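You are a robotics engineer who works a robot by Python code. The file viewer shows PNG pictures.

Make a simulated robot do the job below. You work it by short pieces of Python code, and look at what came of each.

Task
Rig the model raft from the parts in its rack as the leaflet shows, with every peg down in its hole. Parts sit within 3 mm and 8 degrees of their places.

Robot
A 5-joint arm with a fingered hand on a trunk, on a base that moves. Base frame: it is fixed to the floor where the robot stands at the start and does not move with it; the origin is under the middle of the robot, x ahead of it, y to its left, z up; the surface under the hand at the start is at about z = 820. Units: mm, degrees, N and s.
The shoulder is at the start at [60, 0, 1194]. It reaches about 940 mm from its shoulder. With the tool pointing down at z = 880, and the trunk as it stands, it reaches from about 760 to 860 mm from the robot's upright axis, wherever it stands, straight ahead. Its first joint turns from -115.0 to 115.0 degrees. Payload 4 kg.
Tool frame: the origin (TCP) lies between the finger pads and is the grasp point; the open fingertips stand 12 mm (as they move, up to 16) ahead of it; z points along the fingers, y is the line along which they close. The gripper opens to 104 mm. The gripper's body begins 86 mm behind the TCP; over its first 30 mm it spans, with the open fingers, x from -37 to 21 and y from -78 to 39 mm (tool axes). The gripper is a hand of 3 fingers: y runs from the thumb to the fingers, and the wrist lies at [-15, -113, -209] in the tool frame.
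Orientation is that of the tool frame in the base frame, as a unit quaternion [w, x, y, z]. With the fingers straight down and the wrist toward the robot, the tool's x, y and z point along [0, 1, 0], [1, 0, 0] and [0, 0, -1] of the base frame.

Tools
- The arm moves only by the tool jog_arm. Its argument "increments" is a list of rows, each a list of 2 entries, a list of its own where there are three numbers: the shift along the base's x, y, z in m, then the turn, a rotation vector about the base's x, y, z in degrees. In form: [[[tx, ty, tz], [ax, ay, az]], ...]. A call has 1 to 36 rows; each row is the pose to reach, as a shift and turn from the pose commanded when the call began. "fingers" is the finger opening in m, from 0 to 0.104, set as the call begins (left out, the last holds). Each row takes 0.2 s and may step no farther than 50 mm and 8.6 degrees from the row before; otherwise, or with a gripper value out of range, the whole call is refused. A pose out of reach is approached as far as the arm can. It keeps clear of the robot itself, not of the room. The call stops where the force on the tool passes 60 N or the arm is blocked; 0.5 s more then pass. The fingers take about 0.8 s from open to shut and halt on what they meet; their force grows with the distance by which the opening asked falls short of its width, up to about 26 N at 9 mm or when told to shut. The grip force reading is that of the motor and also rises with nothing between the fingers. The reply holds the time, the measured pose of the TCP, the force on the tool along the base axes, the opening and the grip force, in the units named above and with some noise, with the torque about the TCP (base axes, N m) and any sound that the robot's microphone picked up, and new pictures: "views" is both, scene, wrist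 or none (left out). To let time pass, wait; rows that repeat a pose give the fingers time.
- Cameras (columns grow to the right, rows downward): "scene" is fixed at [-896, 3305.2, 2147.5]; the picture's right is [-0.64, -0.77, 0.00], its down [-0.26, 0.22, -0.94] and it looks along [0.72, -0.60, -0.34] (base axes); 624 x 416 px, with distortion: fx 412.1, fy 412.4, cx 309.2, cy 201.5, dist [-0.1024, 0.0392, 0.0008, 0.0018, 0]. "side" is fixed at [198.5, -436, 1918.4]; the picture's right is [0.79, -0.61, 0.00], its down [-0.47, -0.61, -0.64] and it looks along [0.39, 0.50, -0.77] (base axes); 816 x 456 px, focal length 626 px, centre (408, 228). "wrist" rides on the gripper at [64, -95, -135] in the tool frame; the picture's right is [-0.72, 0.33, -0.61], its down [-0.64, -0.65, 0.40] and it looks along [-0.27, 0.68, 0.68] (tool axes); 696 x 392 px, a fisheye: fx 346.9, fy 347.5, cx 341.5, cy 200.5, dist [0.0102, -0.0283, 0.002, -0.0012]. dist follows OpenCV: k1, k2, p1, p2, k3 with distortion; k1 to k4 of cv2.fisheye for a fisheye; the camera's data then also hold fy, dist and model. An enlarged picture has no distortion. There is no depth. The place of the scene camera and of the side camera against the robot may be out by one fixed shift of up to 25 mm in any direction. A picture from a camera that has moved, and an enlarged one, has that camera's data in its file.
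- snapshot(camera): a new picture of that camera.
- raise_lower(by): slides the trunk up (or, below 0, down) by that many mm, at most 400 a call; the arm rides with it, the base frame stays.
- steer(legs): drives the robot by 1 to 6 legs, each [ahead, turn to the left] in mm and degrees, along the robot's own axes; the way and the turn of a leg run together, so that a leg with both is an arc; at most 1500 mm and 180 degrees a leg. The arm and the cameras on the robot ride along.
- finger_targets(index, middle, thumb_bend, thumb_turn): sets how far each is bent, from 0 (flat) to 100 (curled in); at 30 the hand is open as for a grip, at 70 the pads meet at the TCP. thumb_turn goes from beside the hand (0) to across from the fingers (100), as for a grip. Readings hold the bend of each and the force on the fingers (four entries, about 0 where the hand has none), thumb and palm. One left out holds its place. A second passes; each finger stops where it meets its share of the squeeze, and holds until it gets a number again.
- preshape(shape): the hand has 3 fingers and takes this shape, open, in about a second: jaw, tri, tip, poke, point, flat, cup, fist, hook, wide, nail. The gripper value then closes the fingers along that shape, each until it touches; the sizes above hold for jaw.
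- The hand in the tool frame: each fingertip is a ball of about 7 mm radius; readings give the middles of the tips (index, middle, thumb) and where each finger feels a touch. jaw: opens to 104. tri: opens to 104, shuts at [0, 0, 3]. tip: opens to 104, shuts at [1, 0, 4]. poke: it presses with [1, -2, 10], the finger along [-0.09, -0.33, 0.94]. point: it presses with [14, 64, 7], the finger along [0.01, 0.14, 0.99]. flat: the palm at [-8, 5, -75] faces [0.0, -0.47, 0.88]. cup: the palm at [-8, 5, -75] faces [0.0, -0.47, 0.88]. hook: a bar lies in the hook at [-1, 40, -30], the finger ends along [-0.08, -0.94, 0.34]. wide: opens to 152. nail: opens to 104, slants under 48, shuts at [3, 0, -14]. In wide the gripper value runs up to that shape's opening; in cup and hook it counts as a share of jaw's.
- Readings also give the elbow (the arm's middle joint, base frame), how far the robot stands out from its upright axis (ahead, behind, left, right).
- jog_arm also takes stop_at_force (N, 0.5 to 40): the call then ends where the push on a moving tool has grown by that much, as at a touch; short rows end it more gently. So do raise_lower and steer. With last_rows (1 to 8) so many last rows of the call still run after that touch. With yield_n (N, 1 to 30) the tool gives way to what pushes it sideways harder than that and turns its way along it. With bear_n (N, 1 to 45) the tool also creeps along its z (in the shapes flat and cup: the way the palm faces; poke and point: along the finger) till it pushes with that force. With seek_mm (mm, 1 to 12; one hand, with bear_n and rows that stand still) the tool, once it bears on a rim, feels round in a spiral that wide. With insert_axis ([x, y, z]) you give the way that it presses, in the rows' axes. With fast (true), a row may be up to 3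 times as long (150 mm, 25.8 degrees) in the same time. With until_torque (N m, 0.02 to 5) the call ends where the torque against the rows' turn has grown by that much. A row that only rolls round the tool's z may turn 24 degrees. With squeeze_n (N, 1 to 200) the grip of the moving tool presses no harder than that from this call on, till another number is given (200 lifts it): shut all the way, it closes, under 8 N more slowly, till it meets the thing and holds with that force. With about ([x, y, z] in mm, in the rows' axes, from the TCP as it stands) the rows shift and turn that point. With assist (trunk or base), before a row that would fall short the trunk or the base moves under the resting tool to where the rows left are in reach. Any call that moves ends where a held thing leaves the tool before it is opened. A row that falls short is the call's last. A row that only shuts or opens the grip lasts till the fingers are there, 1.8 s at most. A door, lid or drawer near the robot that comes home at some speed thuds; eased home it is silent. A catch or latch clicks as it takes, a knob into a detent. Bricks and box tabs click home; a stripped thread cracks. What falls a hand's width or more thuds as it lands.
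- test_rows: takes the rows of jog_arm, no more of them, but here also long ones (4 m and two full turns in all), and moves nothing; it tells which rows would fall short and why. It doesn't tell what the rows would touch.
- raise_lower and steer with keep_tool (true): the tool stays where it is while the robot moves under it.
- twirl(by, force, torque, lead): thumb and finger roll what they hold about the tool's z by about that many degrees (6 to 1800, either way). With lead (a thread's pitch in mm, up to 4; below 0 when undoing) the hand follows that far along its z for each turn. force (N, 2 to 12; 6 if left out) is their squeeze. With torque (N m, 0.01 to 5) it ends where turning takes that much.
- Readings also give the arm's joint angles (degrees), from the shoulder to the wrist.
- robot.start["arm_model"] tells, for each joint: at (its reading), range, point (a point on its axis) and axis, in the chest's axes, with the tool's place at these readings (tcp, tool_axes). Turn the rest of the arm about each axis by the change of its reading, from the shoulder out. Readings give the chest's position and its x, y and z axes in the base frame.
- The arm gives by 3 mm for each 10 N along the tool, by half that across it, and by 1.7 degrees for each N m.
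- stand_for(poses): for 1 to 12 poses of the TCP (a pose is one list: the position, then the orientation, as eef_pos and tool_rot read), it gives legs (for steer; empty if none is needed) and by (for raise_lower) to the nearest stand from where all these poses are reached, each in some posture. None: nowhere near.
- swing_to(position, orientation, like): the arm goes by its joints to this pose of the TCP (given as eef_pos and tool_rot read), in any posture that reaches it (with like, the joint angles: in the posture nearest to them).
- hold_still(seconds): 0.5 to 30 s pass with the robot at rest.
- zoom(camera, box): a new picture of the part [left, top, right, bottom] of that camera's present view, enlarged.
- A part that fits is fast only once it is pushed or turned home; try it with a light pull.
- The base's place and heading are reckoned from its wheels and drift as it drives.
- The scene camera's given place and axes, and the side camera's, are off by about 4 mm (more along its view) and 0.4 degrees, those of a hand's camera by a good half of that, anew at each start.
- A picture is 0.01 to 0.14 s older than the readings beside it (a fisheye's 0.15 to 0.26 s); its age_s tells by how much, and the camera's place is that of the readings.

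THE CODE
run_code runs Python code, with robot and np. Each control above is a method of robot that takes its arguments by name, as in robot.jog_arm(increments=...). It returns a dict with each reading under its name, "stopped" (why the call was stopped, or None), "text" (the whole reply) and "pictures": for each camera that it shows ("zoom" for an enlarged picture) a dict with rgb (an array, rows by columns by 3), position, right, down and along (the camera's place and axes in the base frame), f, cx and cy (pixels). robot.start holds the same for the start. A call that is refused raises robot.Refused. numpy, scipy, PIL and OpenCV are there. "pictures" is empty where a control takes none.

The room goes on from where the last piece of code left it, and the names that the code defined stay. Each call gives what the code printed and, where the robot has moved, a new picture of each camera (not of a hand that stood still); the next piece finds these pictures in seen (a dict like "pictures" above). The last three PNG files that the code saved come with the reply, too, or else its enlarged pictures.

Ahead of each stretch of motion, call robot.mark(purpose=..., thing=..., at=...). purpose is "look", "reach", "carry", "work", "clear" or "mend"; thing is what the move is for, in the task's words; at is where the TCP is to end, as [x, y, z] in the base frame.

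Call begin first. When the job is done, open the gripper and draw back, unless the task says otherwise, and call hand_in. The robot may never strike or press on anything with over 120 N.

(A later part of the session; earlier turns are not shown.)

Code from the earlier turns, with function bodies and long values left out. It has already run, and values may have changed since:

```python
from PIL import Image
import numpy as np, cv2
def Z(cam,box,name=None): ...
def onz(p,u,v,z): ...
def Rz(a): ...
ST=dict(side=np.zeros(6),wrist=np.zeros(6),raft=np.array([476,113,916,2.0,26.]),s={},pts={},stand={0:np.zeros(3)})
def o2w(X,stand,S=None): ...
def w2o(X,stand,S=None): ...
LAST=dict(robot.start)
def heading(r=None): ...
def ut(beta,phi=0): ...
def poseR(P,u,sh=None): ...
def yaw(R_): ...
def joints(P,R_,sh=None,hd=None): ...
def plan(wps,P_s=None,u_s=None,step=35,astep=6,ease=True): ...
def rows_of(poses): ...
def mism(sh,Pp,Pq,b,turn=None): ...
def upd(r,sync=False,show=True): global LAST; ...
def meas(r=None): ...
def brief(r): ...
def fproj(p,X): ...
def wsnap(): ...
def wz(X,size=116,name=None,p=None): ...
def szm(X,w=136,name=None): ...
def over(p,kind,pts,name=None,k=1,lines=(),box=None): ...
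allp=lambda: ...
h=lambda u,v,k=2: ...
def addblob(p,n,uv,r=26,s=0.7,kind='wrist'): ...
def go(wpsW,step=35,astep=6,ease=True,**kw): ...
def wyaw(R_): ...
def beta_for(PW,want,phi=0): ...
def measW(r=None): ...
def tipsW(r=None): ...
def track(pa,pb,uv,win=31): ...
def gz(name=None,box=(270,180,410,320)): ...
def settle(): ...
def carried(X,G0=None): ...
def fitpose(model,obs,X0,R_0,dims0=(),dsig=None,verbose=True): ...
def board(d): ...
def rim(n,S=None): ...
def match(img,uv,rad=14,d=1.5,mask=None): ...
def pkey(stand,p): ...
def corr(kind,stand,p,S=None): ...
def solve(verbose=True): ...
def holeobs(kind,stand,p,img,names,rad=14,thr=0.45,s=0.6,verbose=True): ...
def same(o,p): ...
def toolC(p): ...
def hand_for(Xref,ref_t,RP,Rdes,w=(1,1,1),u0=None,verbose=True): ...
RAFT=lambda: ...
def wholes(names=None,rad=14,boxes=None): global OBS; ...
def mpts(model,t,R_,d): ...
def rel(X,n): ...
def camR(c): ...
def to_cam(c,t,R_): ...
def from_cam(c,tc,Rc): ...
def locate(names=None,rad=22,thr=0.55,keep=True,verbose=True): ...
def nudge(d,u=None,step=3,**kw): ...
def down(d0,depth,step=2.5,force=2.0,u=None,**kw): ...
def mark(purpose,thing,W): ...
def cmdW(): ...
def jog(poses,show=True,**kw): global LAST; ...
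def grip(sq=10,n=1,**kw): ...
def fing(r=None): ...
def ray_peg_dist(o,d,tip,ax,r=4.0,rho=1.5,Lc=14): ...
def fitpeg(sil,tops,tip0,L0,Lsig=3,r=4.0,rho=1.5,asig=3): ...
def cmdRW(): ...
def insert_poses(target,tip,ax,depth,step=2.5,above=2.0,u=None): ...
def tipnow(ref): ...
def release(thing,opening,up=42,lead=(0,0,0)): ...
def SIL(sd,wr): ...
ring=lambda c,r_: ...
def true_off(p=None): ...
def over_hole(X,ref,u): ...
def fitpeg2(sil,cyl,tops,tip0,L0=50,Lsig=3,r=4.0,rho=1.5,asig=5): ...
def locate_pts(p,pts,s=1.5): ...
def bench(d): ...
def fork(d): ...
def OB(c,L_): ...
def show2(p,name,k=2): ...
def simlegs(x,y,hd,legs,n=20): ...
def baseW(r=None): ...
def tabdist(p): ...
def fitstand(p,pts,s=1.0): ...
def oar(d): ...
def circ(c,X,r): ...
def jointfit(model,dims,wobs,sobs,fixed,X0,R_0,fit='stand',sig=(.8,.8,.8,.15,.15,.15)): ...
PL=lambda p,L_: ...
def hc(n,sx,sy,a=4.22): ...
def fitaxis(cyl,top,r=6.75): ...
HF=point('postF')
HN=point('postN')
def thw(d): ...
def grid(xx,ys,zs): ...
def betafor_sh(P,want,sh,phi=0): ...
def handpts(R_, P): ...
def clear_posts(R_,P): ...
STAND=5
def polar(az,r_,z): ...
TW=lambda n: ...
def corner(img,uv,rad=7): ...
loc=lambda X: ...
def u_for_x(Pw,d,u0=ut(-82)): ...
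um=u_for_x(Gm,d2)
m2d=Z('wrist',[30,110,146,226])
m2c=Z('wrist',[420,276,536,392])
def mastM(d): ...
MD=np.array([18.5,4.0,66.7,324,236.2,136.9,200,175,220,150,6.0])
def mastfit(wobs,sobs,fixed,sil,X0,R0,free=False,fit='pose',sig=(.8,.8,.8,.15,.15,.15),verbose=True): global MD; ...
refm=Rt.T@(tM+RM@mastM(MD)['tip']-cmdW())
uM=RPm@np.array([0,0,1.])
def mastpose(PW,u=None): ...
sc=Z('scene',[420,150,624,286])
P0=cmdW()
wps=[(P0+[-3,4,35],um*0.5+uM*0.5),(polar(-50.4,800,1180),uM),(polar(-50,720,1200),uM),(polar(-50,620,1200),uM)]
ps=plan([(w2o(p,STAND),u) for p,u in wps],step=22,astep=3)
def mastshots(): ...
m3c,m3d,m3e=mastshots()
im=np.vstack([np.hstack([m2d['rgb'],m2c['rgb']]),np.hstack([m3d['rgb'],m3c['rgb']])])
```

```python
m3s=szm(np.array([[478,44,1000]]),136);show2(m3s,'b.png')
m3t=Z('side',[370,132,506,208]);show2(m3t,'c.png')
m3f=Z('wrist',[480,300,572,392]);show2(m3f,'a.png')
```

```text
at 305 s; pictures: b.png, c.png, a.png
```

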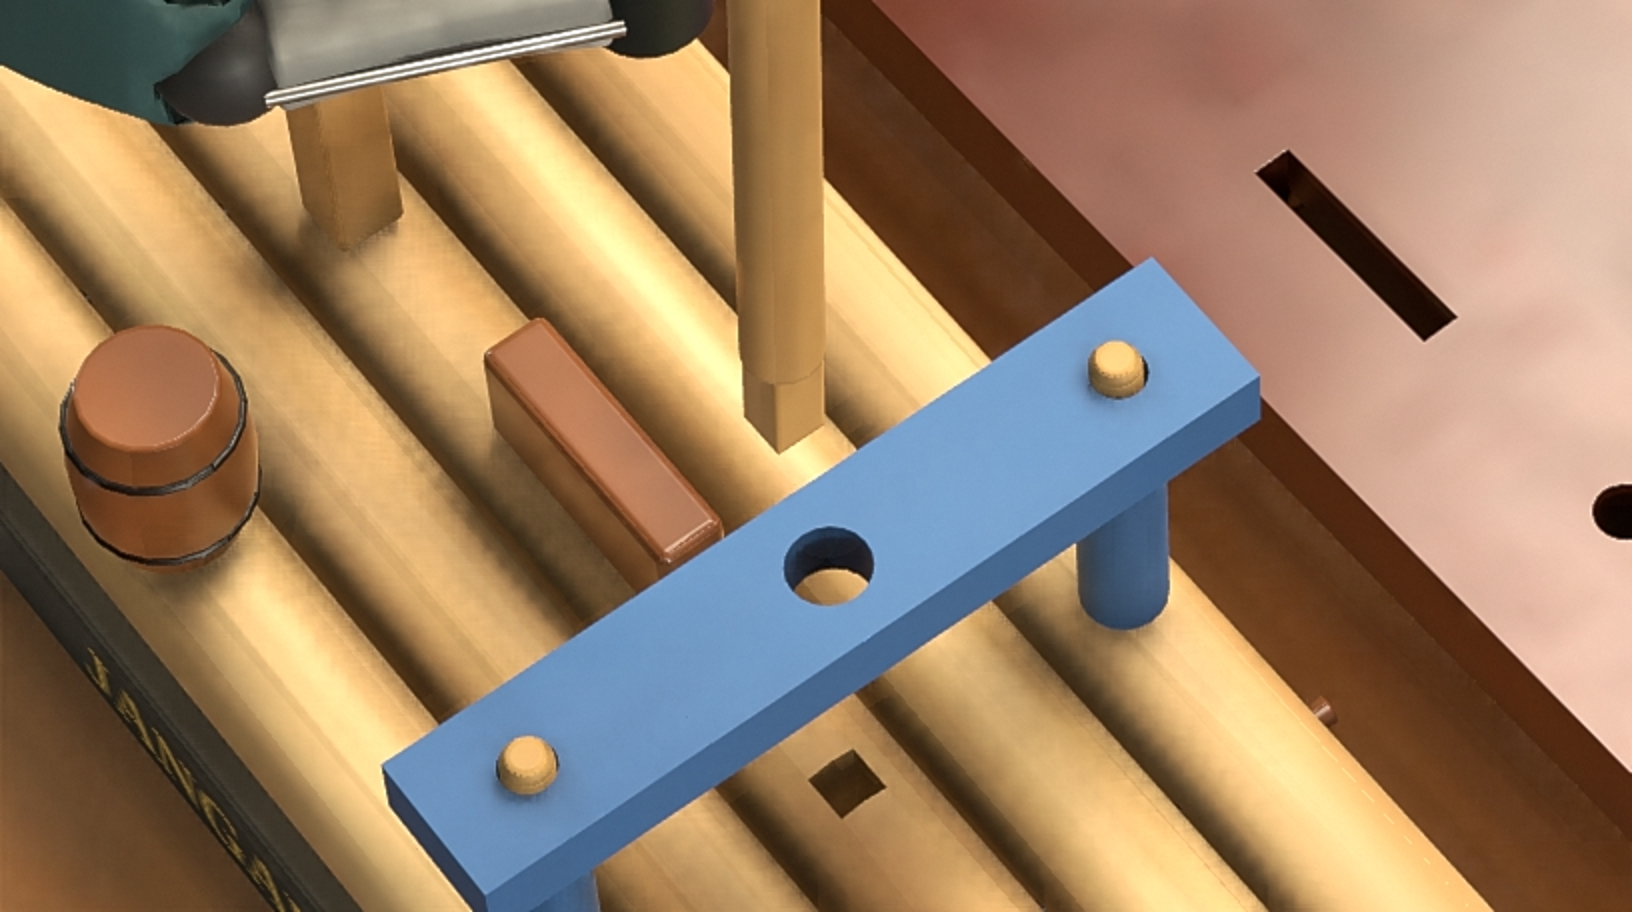

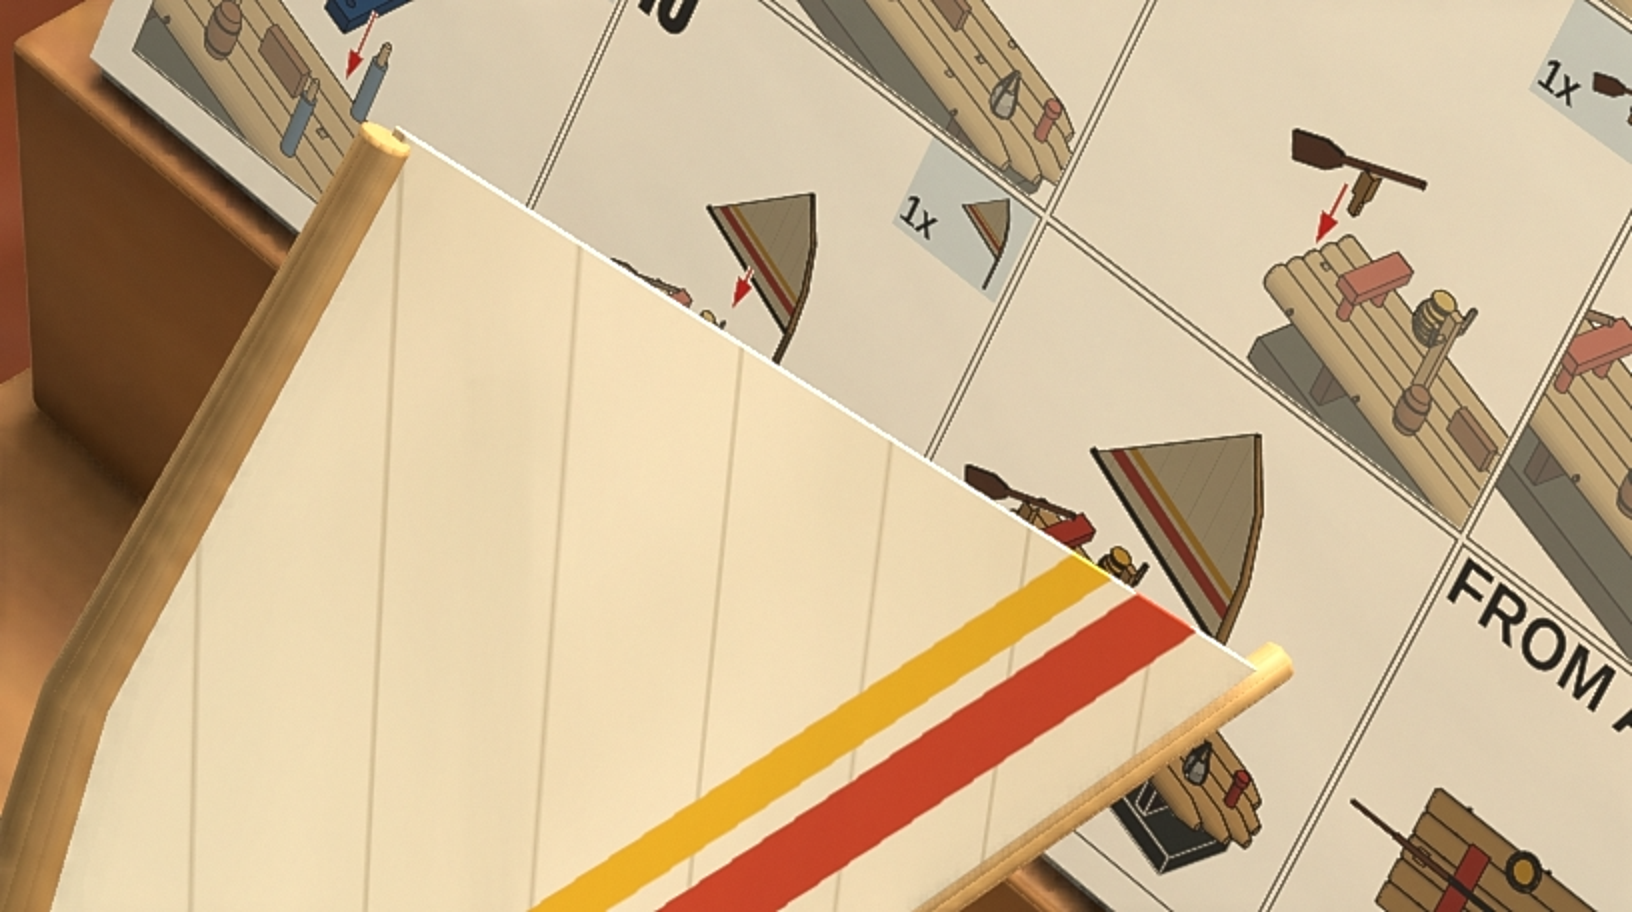

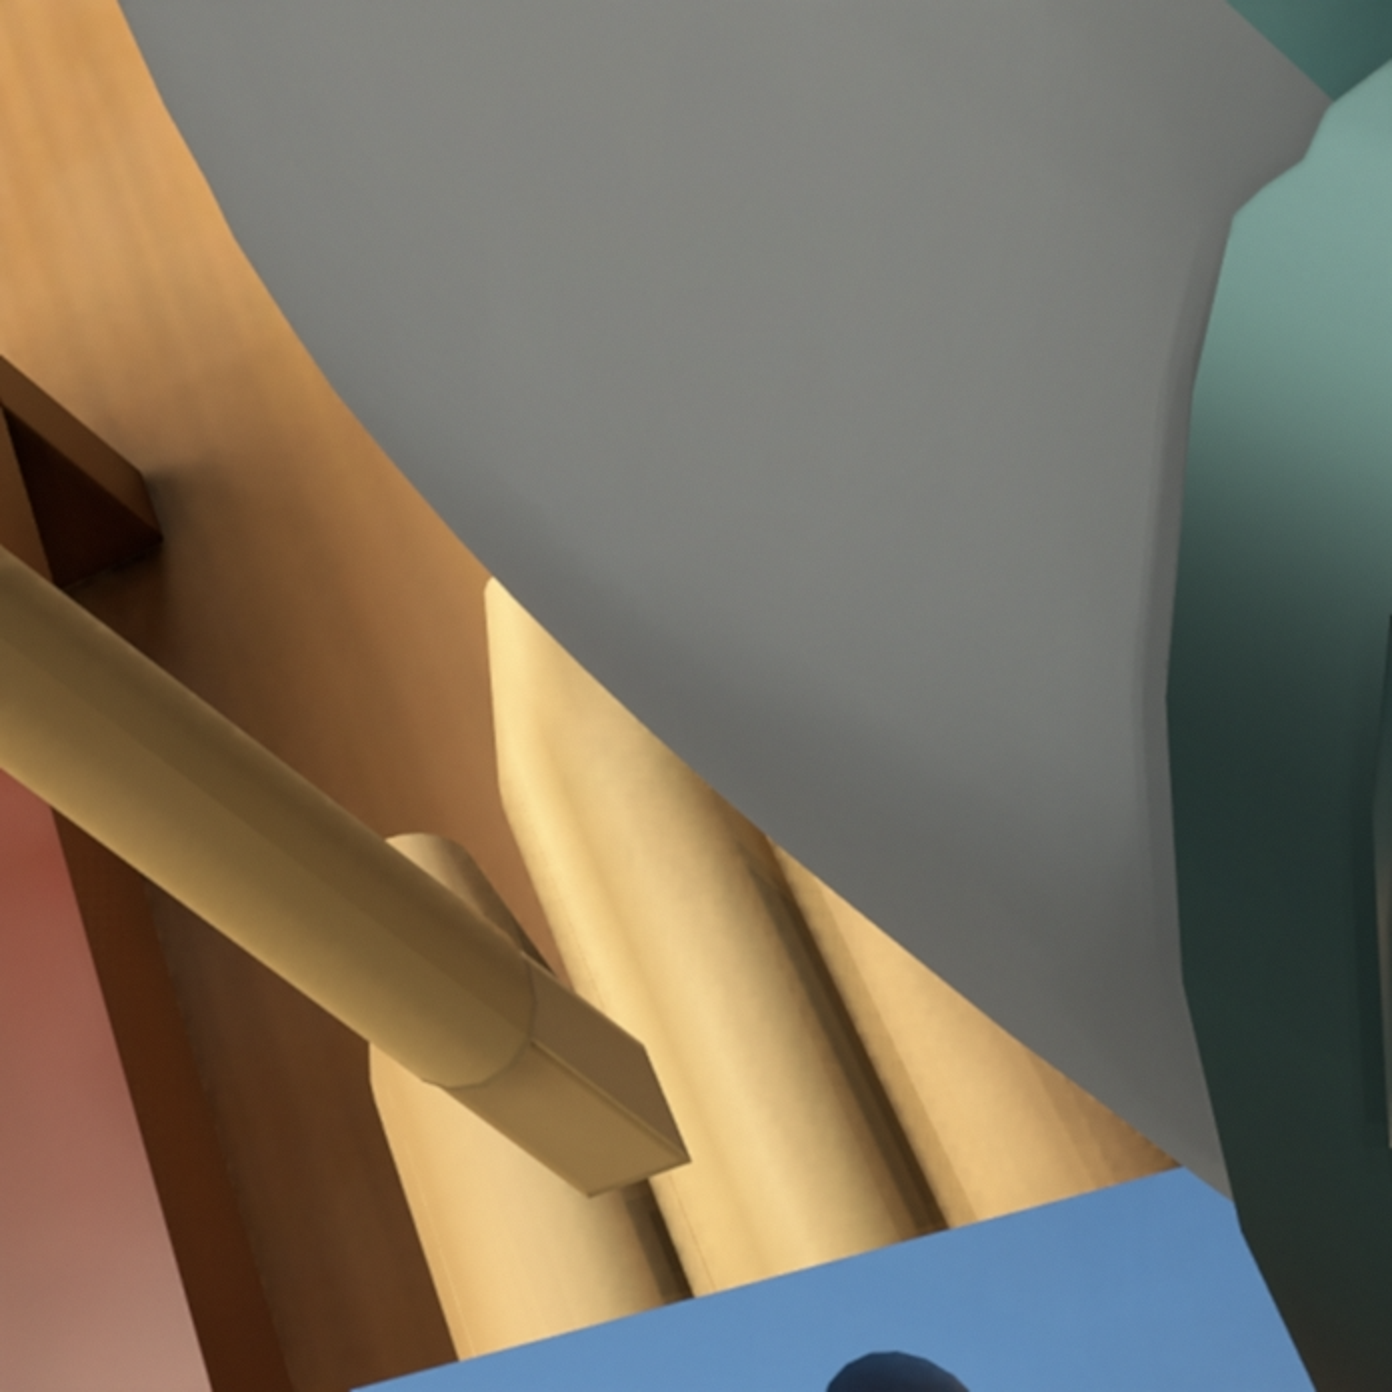

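```python
show2(m3e,'a.png')
sc3=Z('scene',[450,175,554,244]);show2(sc3,'b.png',k=2)
show2(m3c,'c.png')
```

```text
at 305 s; pictures: a.png, b.png, c.png
```

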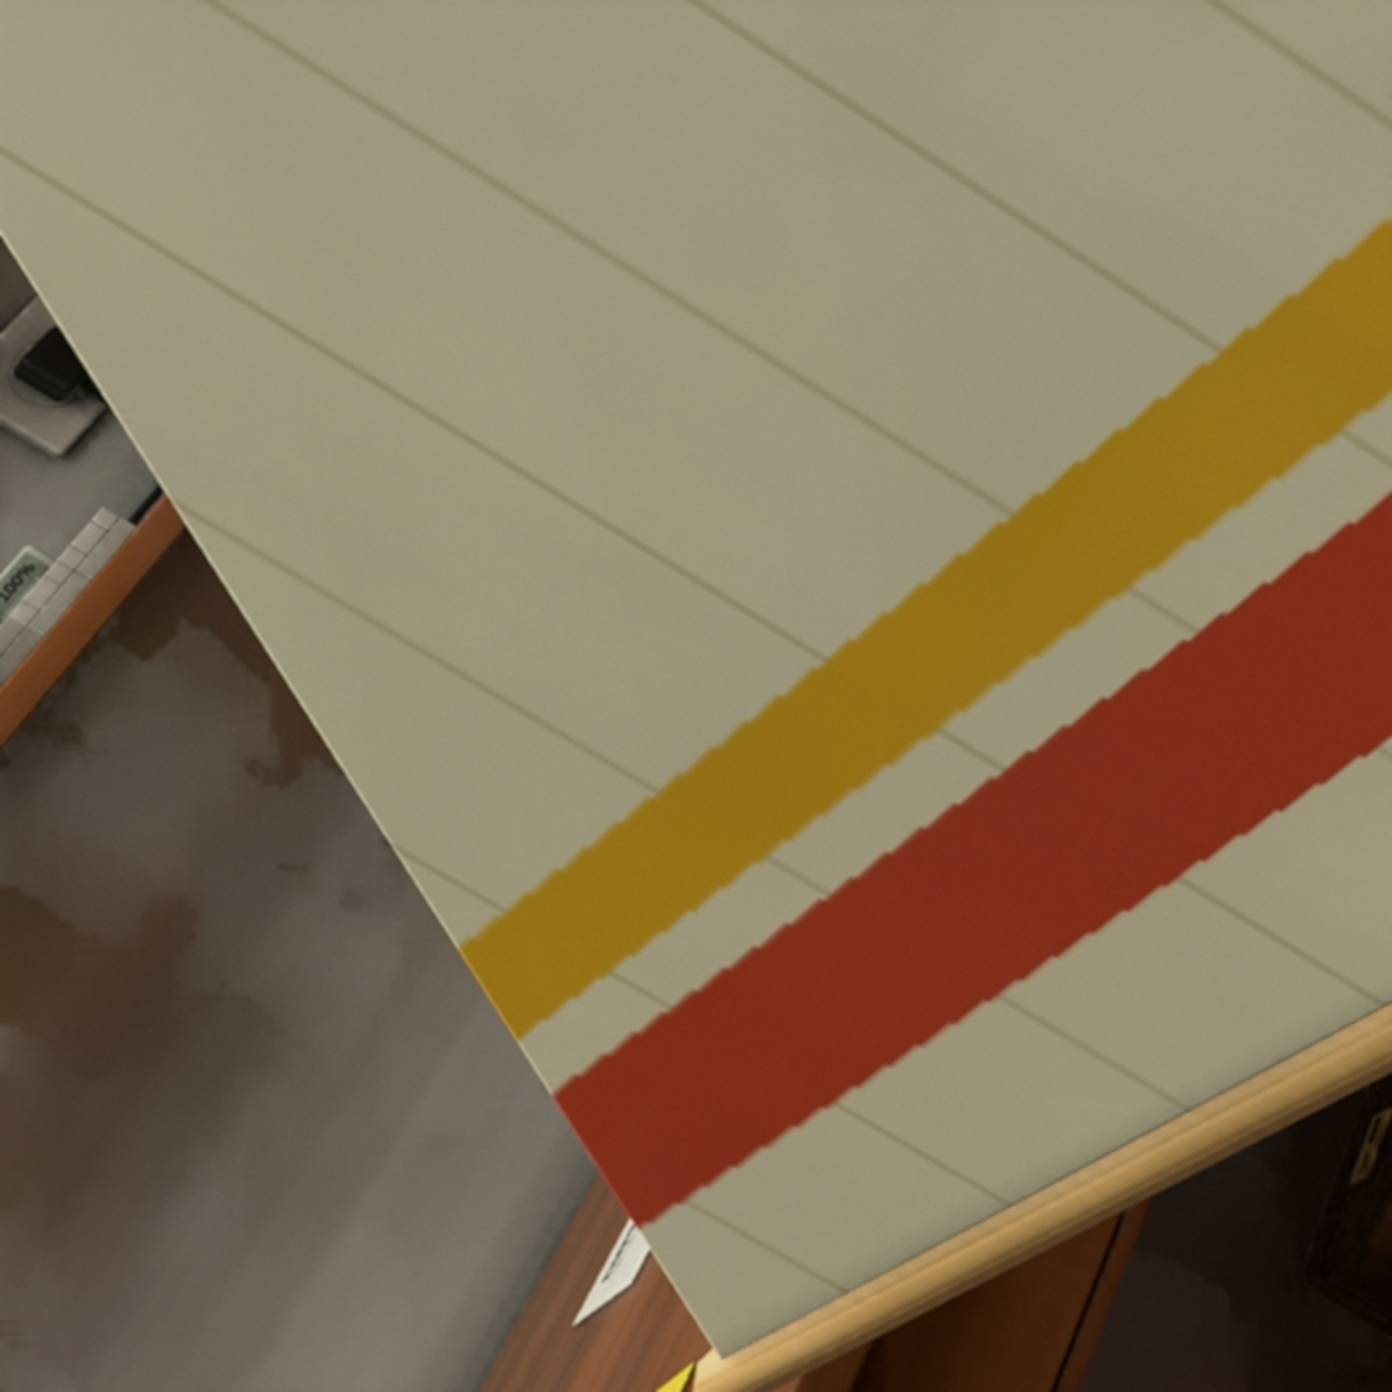

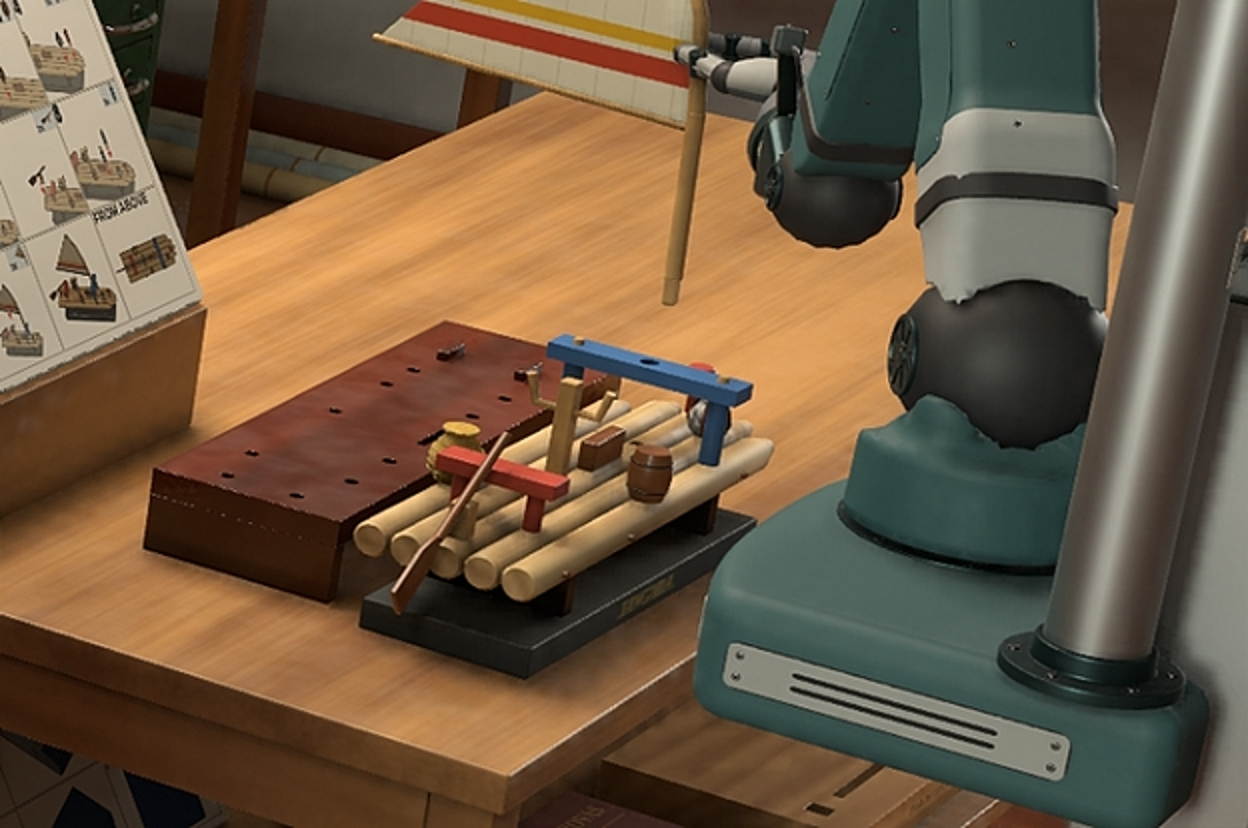

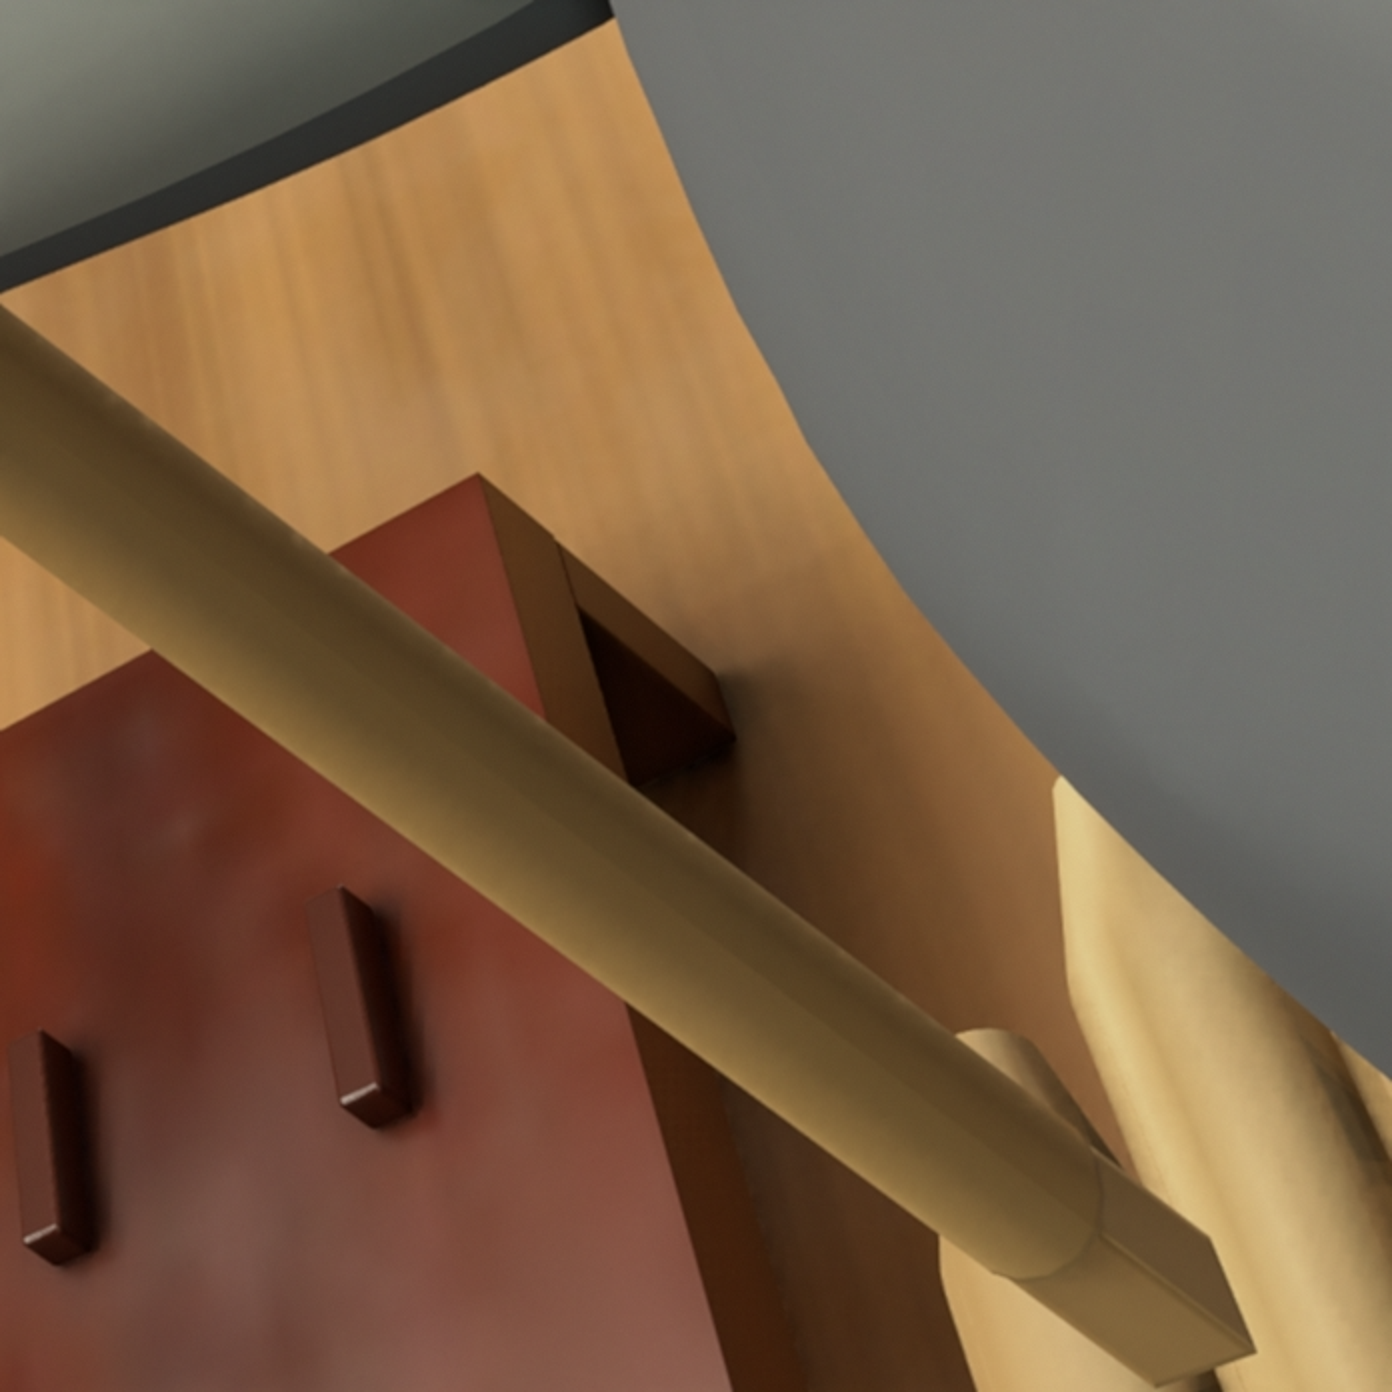

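```python
wobs=PL(m3c,[('mm',(1210,1237),1.5),('mp',(1255,1351),1.5),('pp',(1157,1387),1.5)])+PL(m3d,[('top',(724,740),4)])+PL(m3e,[('yt',(459,948),2),('rb',(637,1226),2)])
sobs=PL(m3s,[('mp',(745,419),1),('mm',(781,453),1),('pm',(824,425),1)])+PL(m3t,[('top',(385,139),2),('boom',(1282,660),2),('yt',(1075,553),2),('rb',(1196,630),2)])
fixed=PL(m3c,[('rNR',(479,474),1.5)])
sil=[(m3c,'wrist',u) for u in [(0,303),(1085,1137),(0,537),(990,1270)]]+[(m3s,'side',u) for u in [(729,10),(741,355),(820,10),(825,355)]]
MD_old=MD.copy()
tM,RM=mastfit(wobs,sobs,fixed,sil,np.array([479,40,1034.]),Rz(2.5),free=True)
print(true_off(m3c))
Rt=cmdRW();RPm=Rt.T@RM;refm=Rt.T@(tM+RM@mastM(MD)['tip']-cmdW());print(RPm,refm)
cs=corr('side',0,m3s)
TW={n:onz(cs,*h(*uv),970.3) for n,uv in {'tmp':(384,765),'tmm':(484,896),'tpp':(1153,257),'tpm':(1260,377),'thole':(829,566)}.items()}
print(TW,np.mean([TW[k] for k in ['tmp','tmm','tpp','tpm']],0))
print([onz(cs,*h(*uv),907.6) for uv in [(853,750),(886,785),(842,819),(808,783)]])
print('pins',onz(cs,*h(527,758),975),onz(cs,*h(1117,361),975),HF,HN)
print('hole width',np.linalg.norm(onz(cs,*h(784,566),970.3)-onz(cs,*h(874,566),970.3)))
```

```text
dims [ 17.71   3.87  69.82 321.06 235.6  135.93 190.09 184.69 216.74 153.75   5.82]
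t [ 472.82   43.01 1034.73] rot [0.73 2.22 2.3 ] sd [0.19 0.25 1.79 0.12 0.11 0.11] cam [-0.25 -1.02 -0.76 -0.03  0.02 -0.03] stand [8.95 7.65 0.9 ] rms 0.43 max 1.3
[-0.3 -1.3 -0.9 -0.2  0.1 -0.2 -0.  -0.2 -0.  -0.  -0.1 -0.   0.   0.  -0.   0.  -0.  -0.2  0.6  0.3  0.1 -0.1 -0.3  0.5 -0.2  0.1  0.2  0.2 -0.1  0.3 -1.1
 -0.7  0.8  0.3 -0.   0.  -0.3  0.   0.  -0.3 -0.5  0.1 -0.3 -0.8  0.2  0.8 -0.3  0.7  0.3 -0.2 -0.4  0.  -0.8]
(array([ 1.07, -2.98,  0.15]), array([ 1.57, -0.61,  0.6 ]))
[[-0.08  0.04  1.  ]
 [-0.32 -0.95  0.01]
 [ 0.95 -0.32  0.08]] [-182.48    0.33  -15.69]
{'tmp': array([409.78,  56.16, 970.3 ]), 'tmm': array([409.71,  30.57, 970.3 ]), 'tpp': array([545.65,  58.57, 970.3 ]), 'tpm': array([545.78,  32.55, 970.3 ]), 'thole': array([477.75,  44.64, 970.3 ])} [477.73  44.46 970.3 ]
[array([481.23,  48.64, 907.6 ]), array([481.77,  40.83, 907.6 ]), array([473.28,  40.15, 907.6 ]), array([472.69,  48.16, 907.6 ])]
pins [425.19  42.54 975.  ] [529.15  44.92 975.  ] [529.31  46.09 908.23] [425.23  43.04 908.23]
hole width 12.860123607345987
at 305 s; pictures: none, as the robot has not moved
```

```python
csF=corr('side',0,robot.snapshot(camera='side')['pictures']['side'])
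def rayv(c,uv): 
    v=c['along']+c['right']*(uv[0]-c['cx'])/c['f']+c['down']*(uv[1]-c['cy'])/c['f'];return v/np.linalg.norm(v)
def tri2(obs):
    A=np.zeros((3,3));b=np.zeros(3)
    for c,uv in obs:
        v=rayv(c,uv);M_=np.eye(3)-np.outer(v,v);A+=M_;b+=M_@c['position']
    return np.linalg.solve(A,b)
LT=tri2([(csF,(588,111)),(sc,h(209,121))]);print('leaflet top -y',LT,'top +y',onz(csF,431,12,LT[2]))
LB=tri2([(csF,(510,245)),(sc,h(277,305))]);print('leaflet bottom -y',LB,onz(csF,378,143,LB[2]))
bx,by,bh=baseW();boomW=tM+RM@mastM(MD)['boom'];tipW=tM+RM@mastM(MD)['tip']
rel=lambda X:Rz(-bh)@(X-[bx,by,0])
legs=[[-40,0],[-25,89]]
tr=simlegs(bx,by,bh,legs,n=10)
for x,y,hd in tr[8::1]: print(np.round([x,y,hd]),round(float(tabdist([x,y]))),np.round(Rz(hd)@rel(boomW)+[x,y,0]),np.round(Rz(hd)@rel(tipW)+[x,y,0]))
```

```text
leaflet top -y [ 977.89   54.28 1194.64] top +y [ 940.9   456.   1194.64]
leaflet bottom -y [829.3   46.36 933.35] [782.68 437.09 933.35]
[ -9. 511.   4.] 356 [ 681.   49. 1161.] [ 440.   41. 1017.]
[-13. 510.   4.] 360 [ 677.   48. 1161.] [ 436.   41. 1017.]
[-17. 510.   4.] 364 [ 673.   48. 1161.] [ 432.   40. 1017.]
[-19. 510.  13.] 366 [ 734.  160. 1161.] [ 497.  115. 1017.]
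[-21. 509.  22.] 368 [ 777.  280. 1161.] [ 549.  199. 1017.]
[-24. 508.  31.] 371 [ 800.  405. 1161.] [ 588.  290. 1017.]
[-26. 506.  40.] 372 [ 804.  533. 1161.] [ 612.  386. 1017.]
[-28. 505.  48.] 374 [ 788.  659. 1161.] [ 622.  484. 1017.]
[-29. 503.  57.] 375 [ 753.  781. 1161.] [ 615.  583. 1017.]
[-30. 500.  66.] 376 [ 699.  897. 1161.] [ 594.  680. 1017.]
[-31. 498.  75.] 377 [ 628. 1002. 1161.] [ 558.  772. 1017.]
[-32. 496.  84.] 377 [ 542. 1096. 1161.] [ 508.  857. 1017.]
[-32. 493.  93.] 377 [ 442. 1175. 1161.] [ 446.  934. 1017.]
at 305 s; pictures: none, as the robot has not moved
```

```python
r=robot.steer(legs=[[-40,0],[-25,89]]);upd(r,True)
ST['stand'][6]=ST['stand'][5].copy();STAND=6
settle()
print(baseW(),LAST['fingertips'],LAST['finger forces'],LAST.get('touch'))
m4c,m4d,m4e=mastshots()
im=np.vstack([np.hstack([m3d['rgb'],m3c['rgb']]),np.hstack([m4d['rgb'],m4c['rgb']])]);Image.fromarray(im).save('a.png')
```

```text
t 309.9 stop None P [ 454.4  933.1 1200.6] dP [0. 0. 0.] dR [0. 0. 0.] yaw -18.8 F [0.7, -0.4, -0.5] open 3.7 grip 16.1 ff [8.0, 4.8, 0.0, 0.0, 12.3, 0.0]
(np.float64(-35.27084277851547), np.float64(492.663882876437), np.float64(92.10000000000001)) [[7.1, 3.4, 2.8], [-11.2, 5.6, 2.3], [-0.4, -7.3, 2.8]] [8.2, 4.6, 0.0, 0.0, 12.3, 0.0] [[6.5, 0.9, 1.4], [-12.2, 0.1, 2.1], [1.2, -2.5, 0.2]]
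at 310 s; pictures: scene, wrist, side, a.png
```

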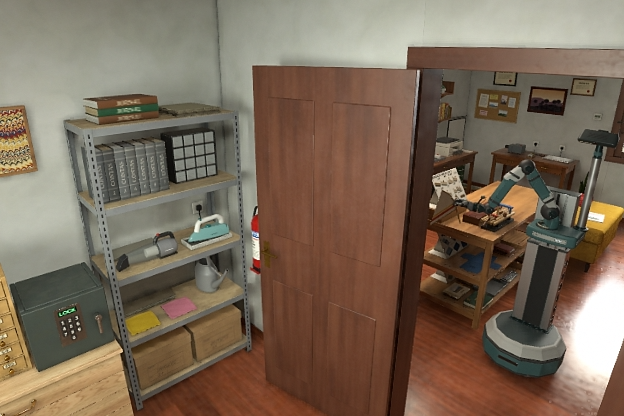

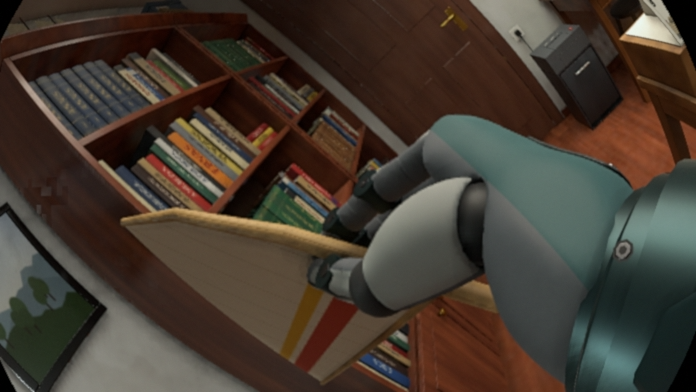

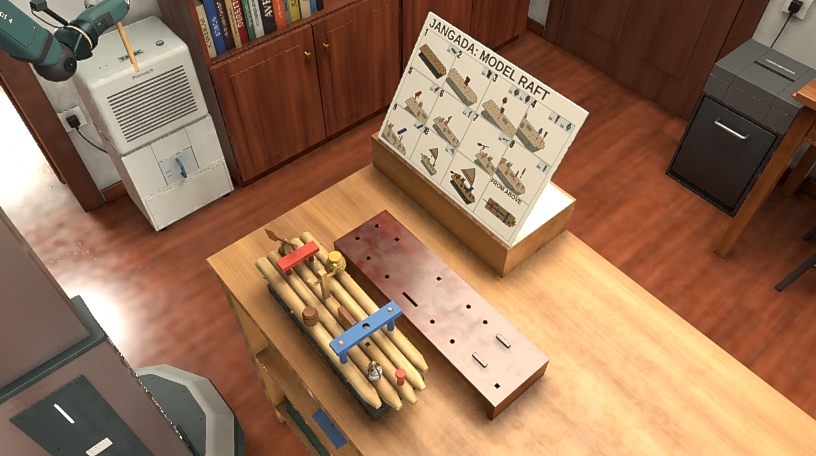

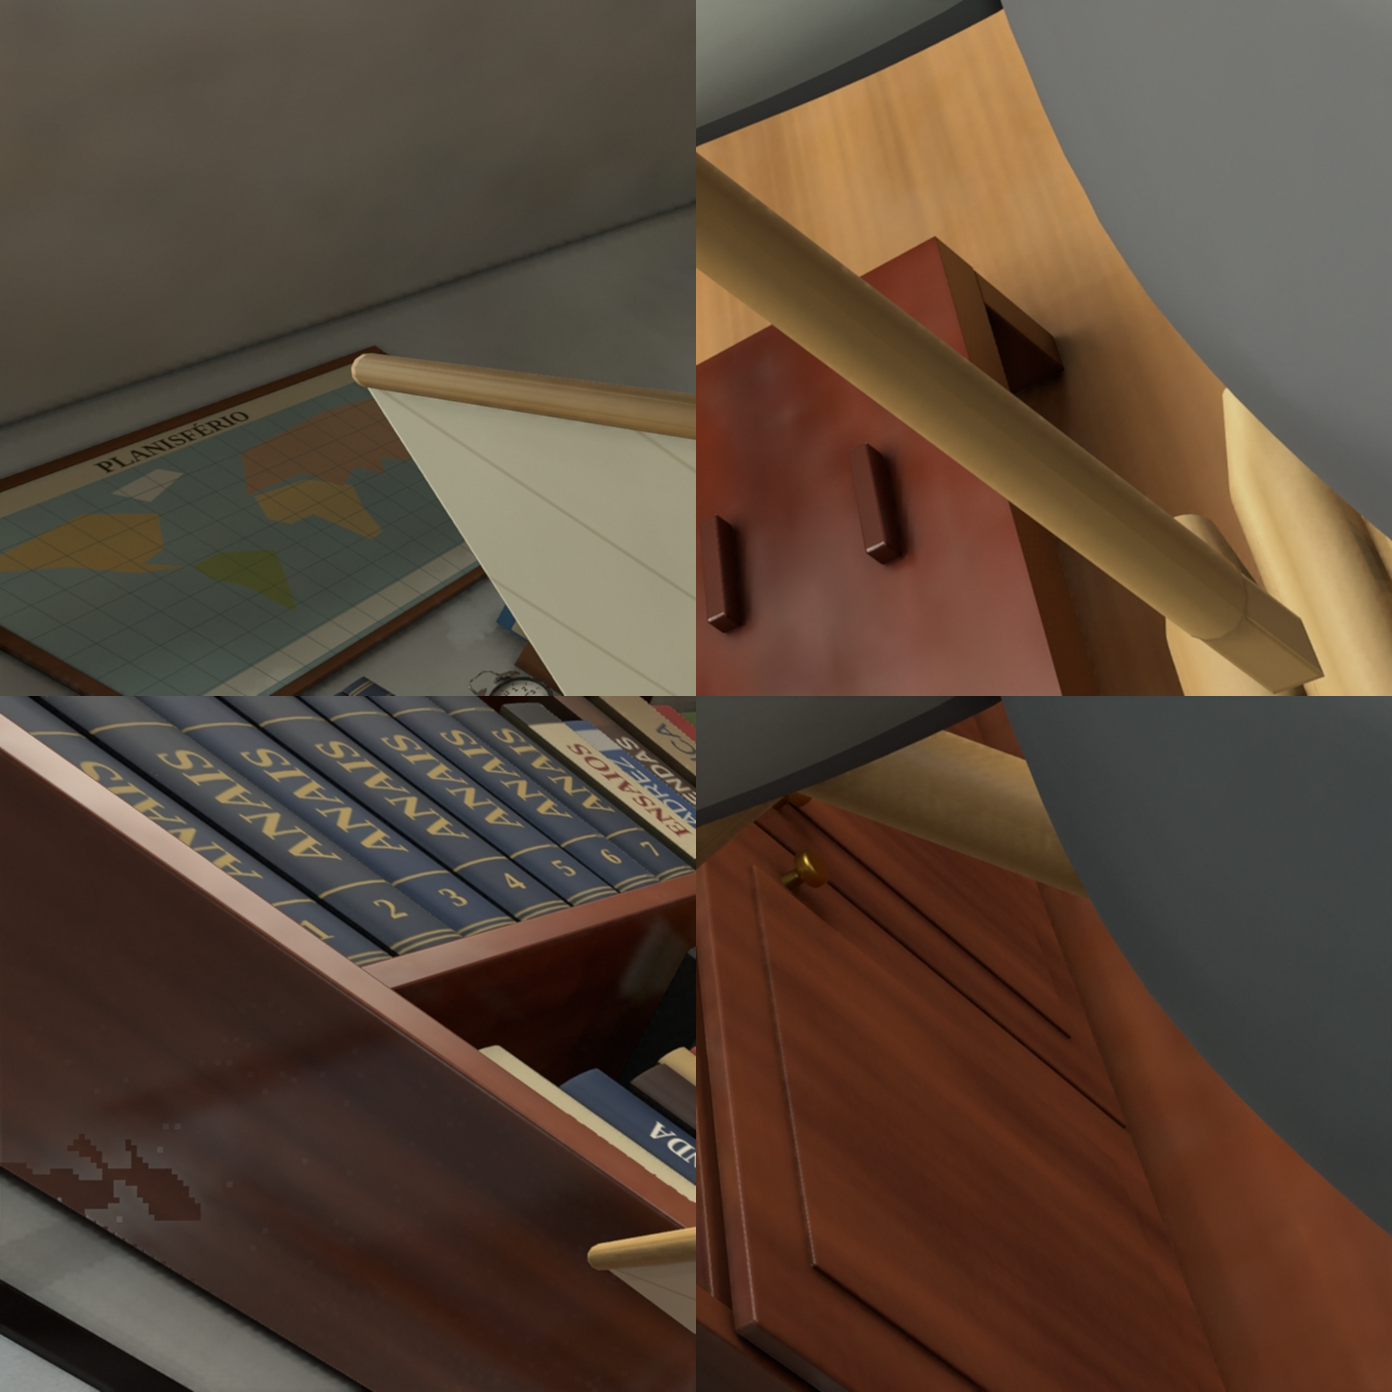

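```python
print(LAST['text'])
m5a=Z('wrist',[100,160,332,392]);show2(m5a,'a.png')
m5s=Z('side',[30,0,210,101]);show2(m5s,'b.png')
sc5=Z('scene',[415,165,519,234]);show2(sc5,'c.png')
```

```text
time: 310.4
eef_pos: [454.7, 933.0, 1200.4]
tool_rot: [-0.416, 0.561, 0.407, 0.589]
contact_force: [0.5, -0.6, 0.2]
mean force: [0.14, -0.25, -0.43]
ft_torque: [0.01, 0.02, -0.01]
opening: 3.7
grasp_force: 15.8
shape: jaw
bend: [71.0, 71.0, 68.0, 100.0]
finger forces: [8.2, 4.6, 0.0, 0.0, 12.3, 0.0]
fingertips: [[7.1, 3.4, 2.8], [-11.2, 5.6, 2.3], [-0.4, -7.3, 2.8]]
touch: [[6.5, 0.9, 1.4], [-12.2, 0.1, 2.1], [1.2, -2.5, 0.2]]
joint angles: [57.2, 28.1, 0.0, 125.2, 0.0, -65.5, 90.9]
elbow: [121.8, 662.1, 1477.2]
trunk travel left (down, up): [-707.0, 283.0]
robot x, y, heading: [-38.1, 494.3, 91.2]
stands out: [442.0, 286.0, 326.0, 539.0]
chest position: [-35.7, 495.5, 1194.3]
chest axes: [[-0.0247, 0.9997, -0.0001], [-0.9997, -0.0247, 0.0001], [0.0001, 0.0001, 1.0]]
at 310 s; pictures: a.png, b.png, c.png
```

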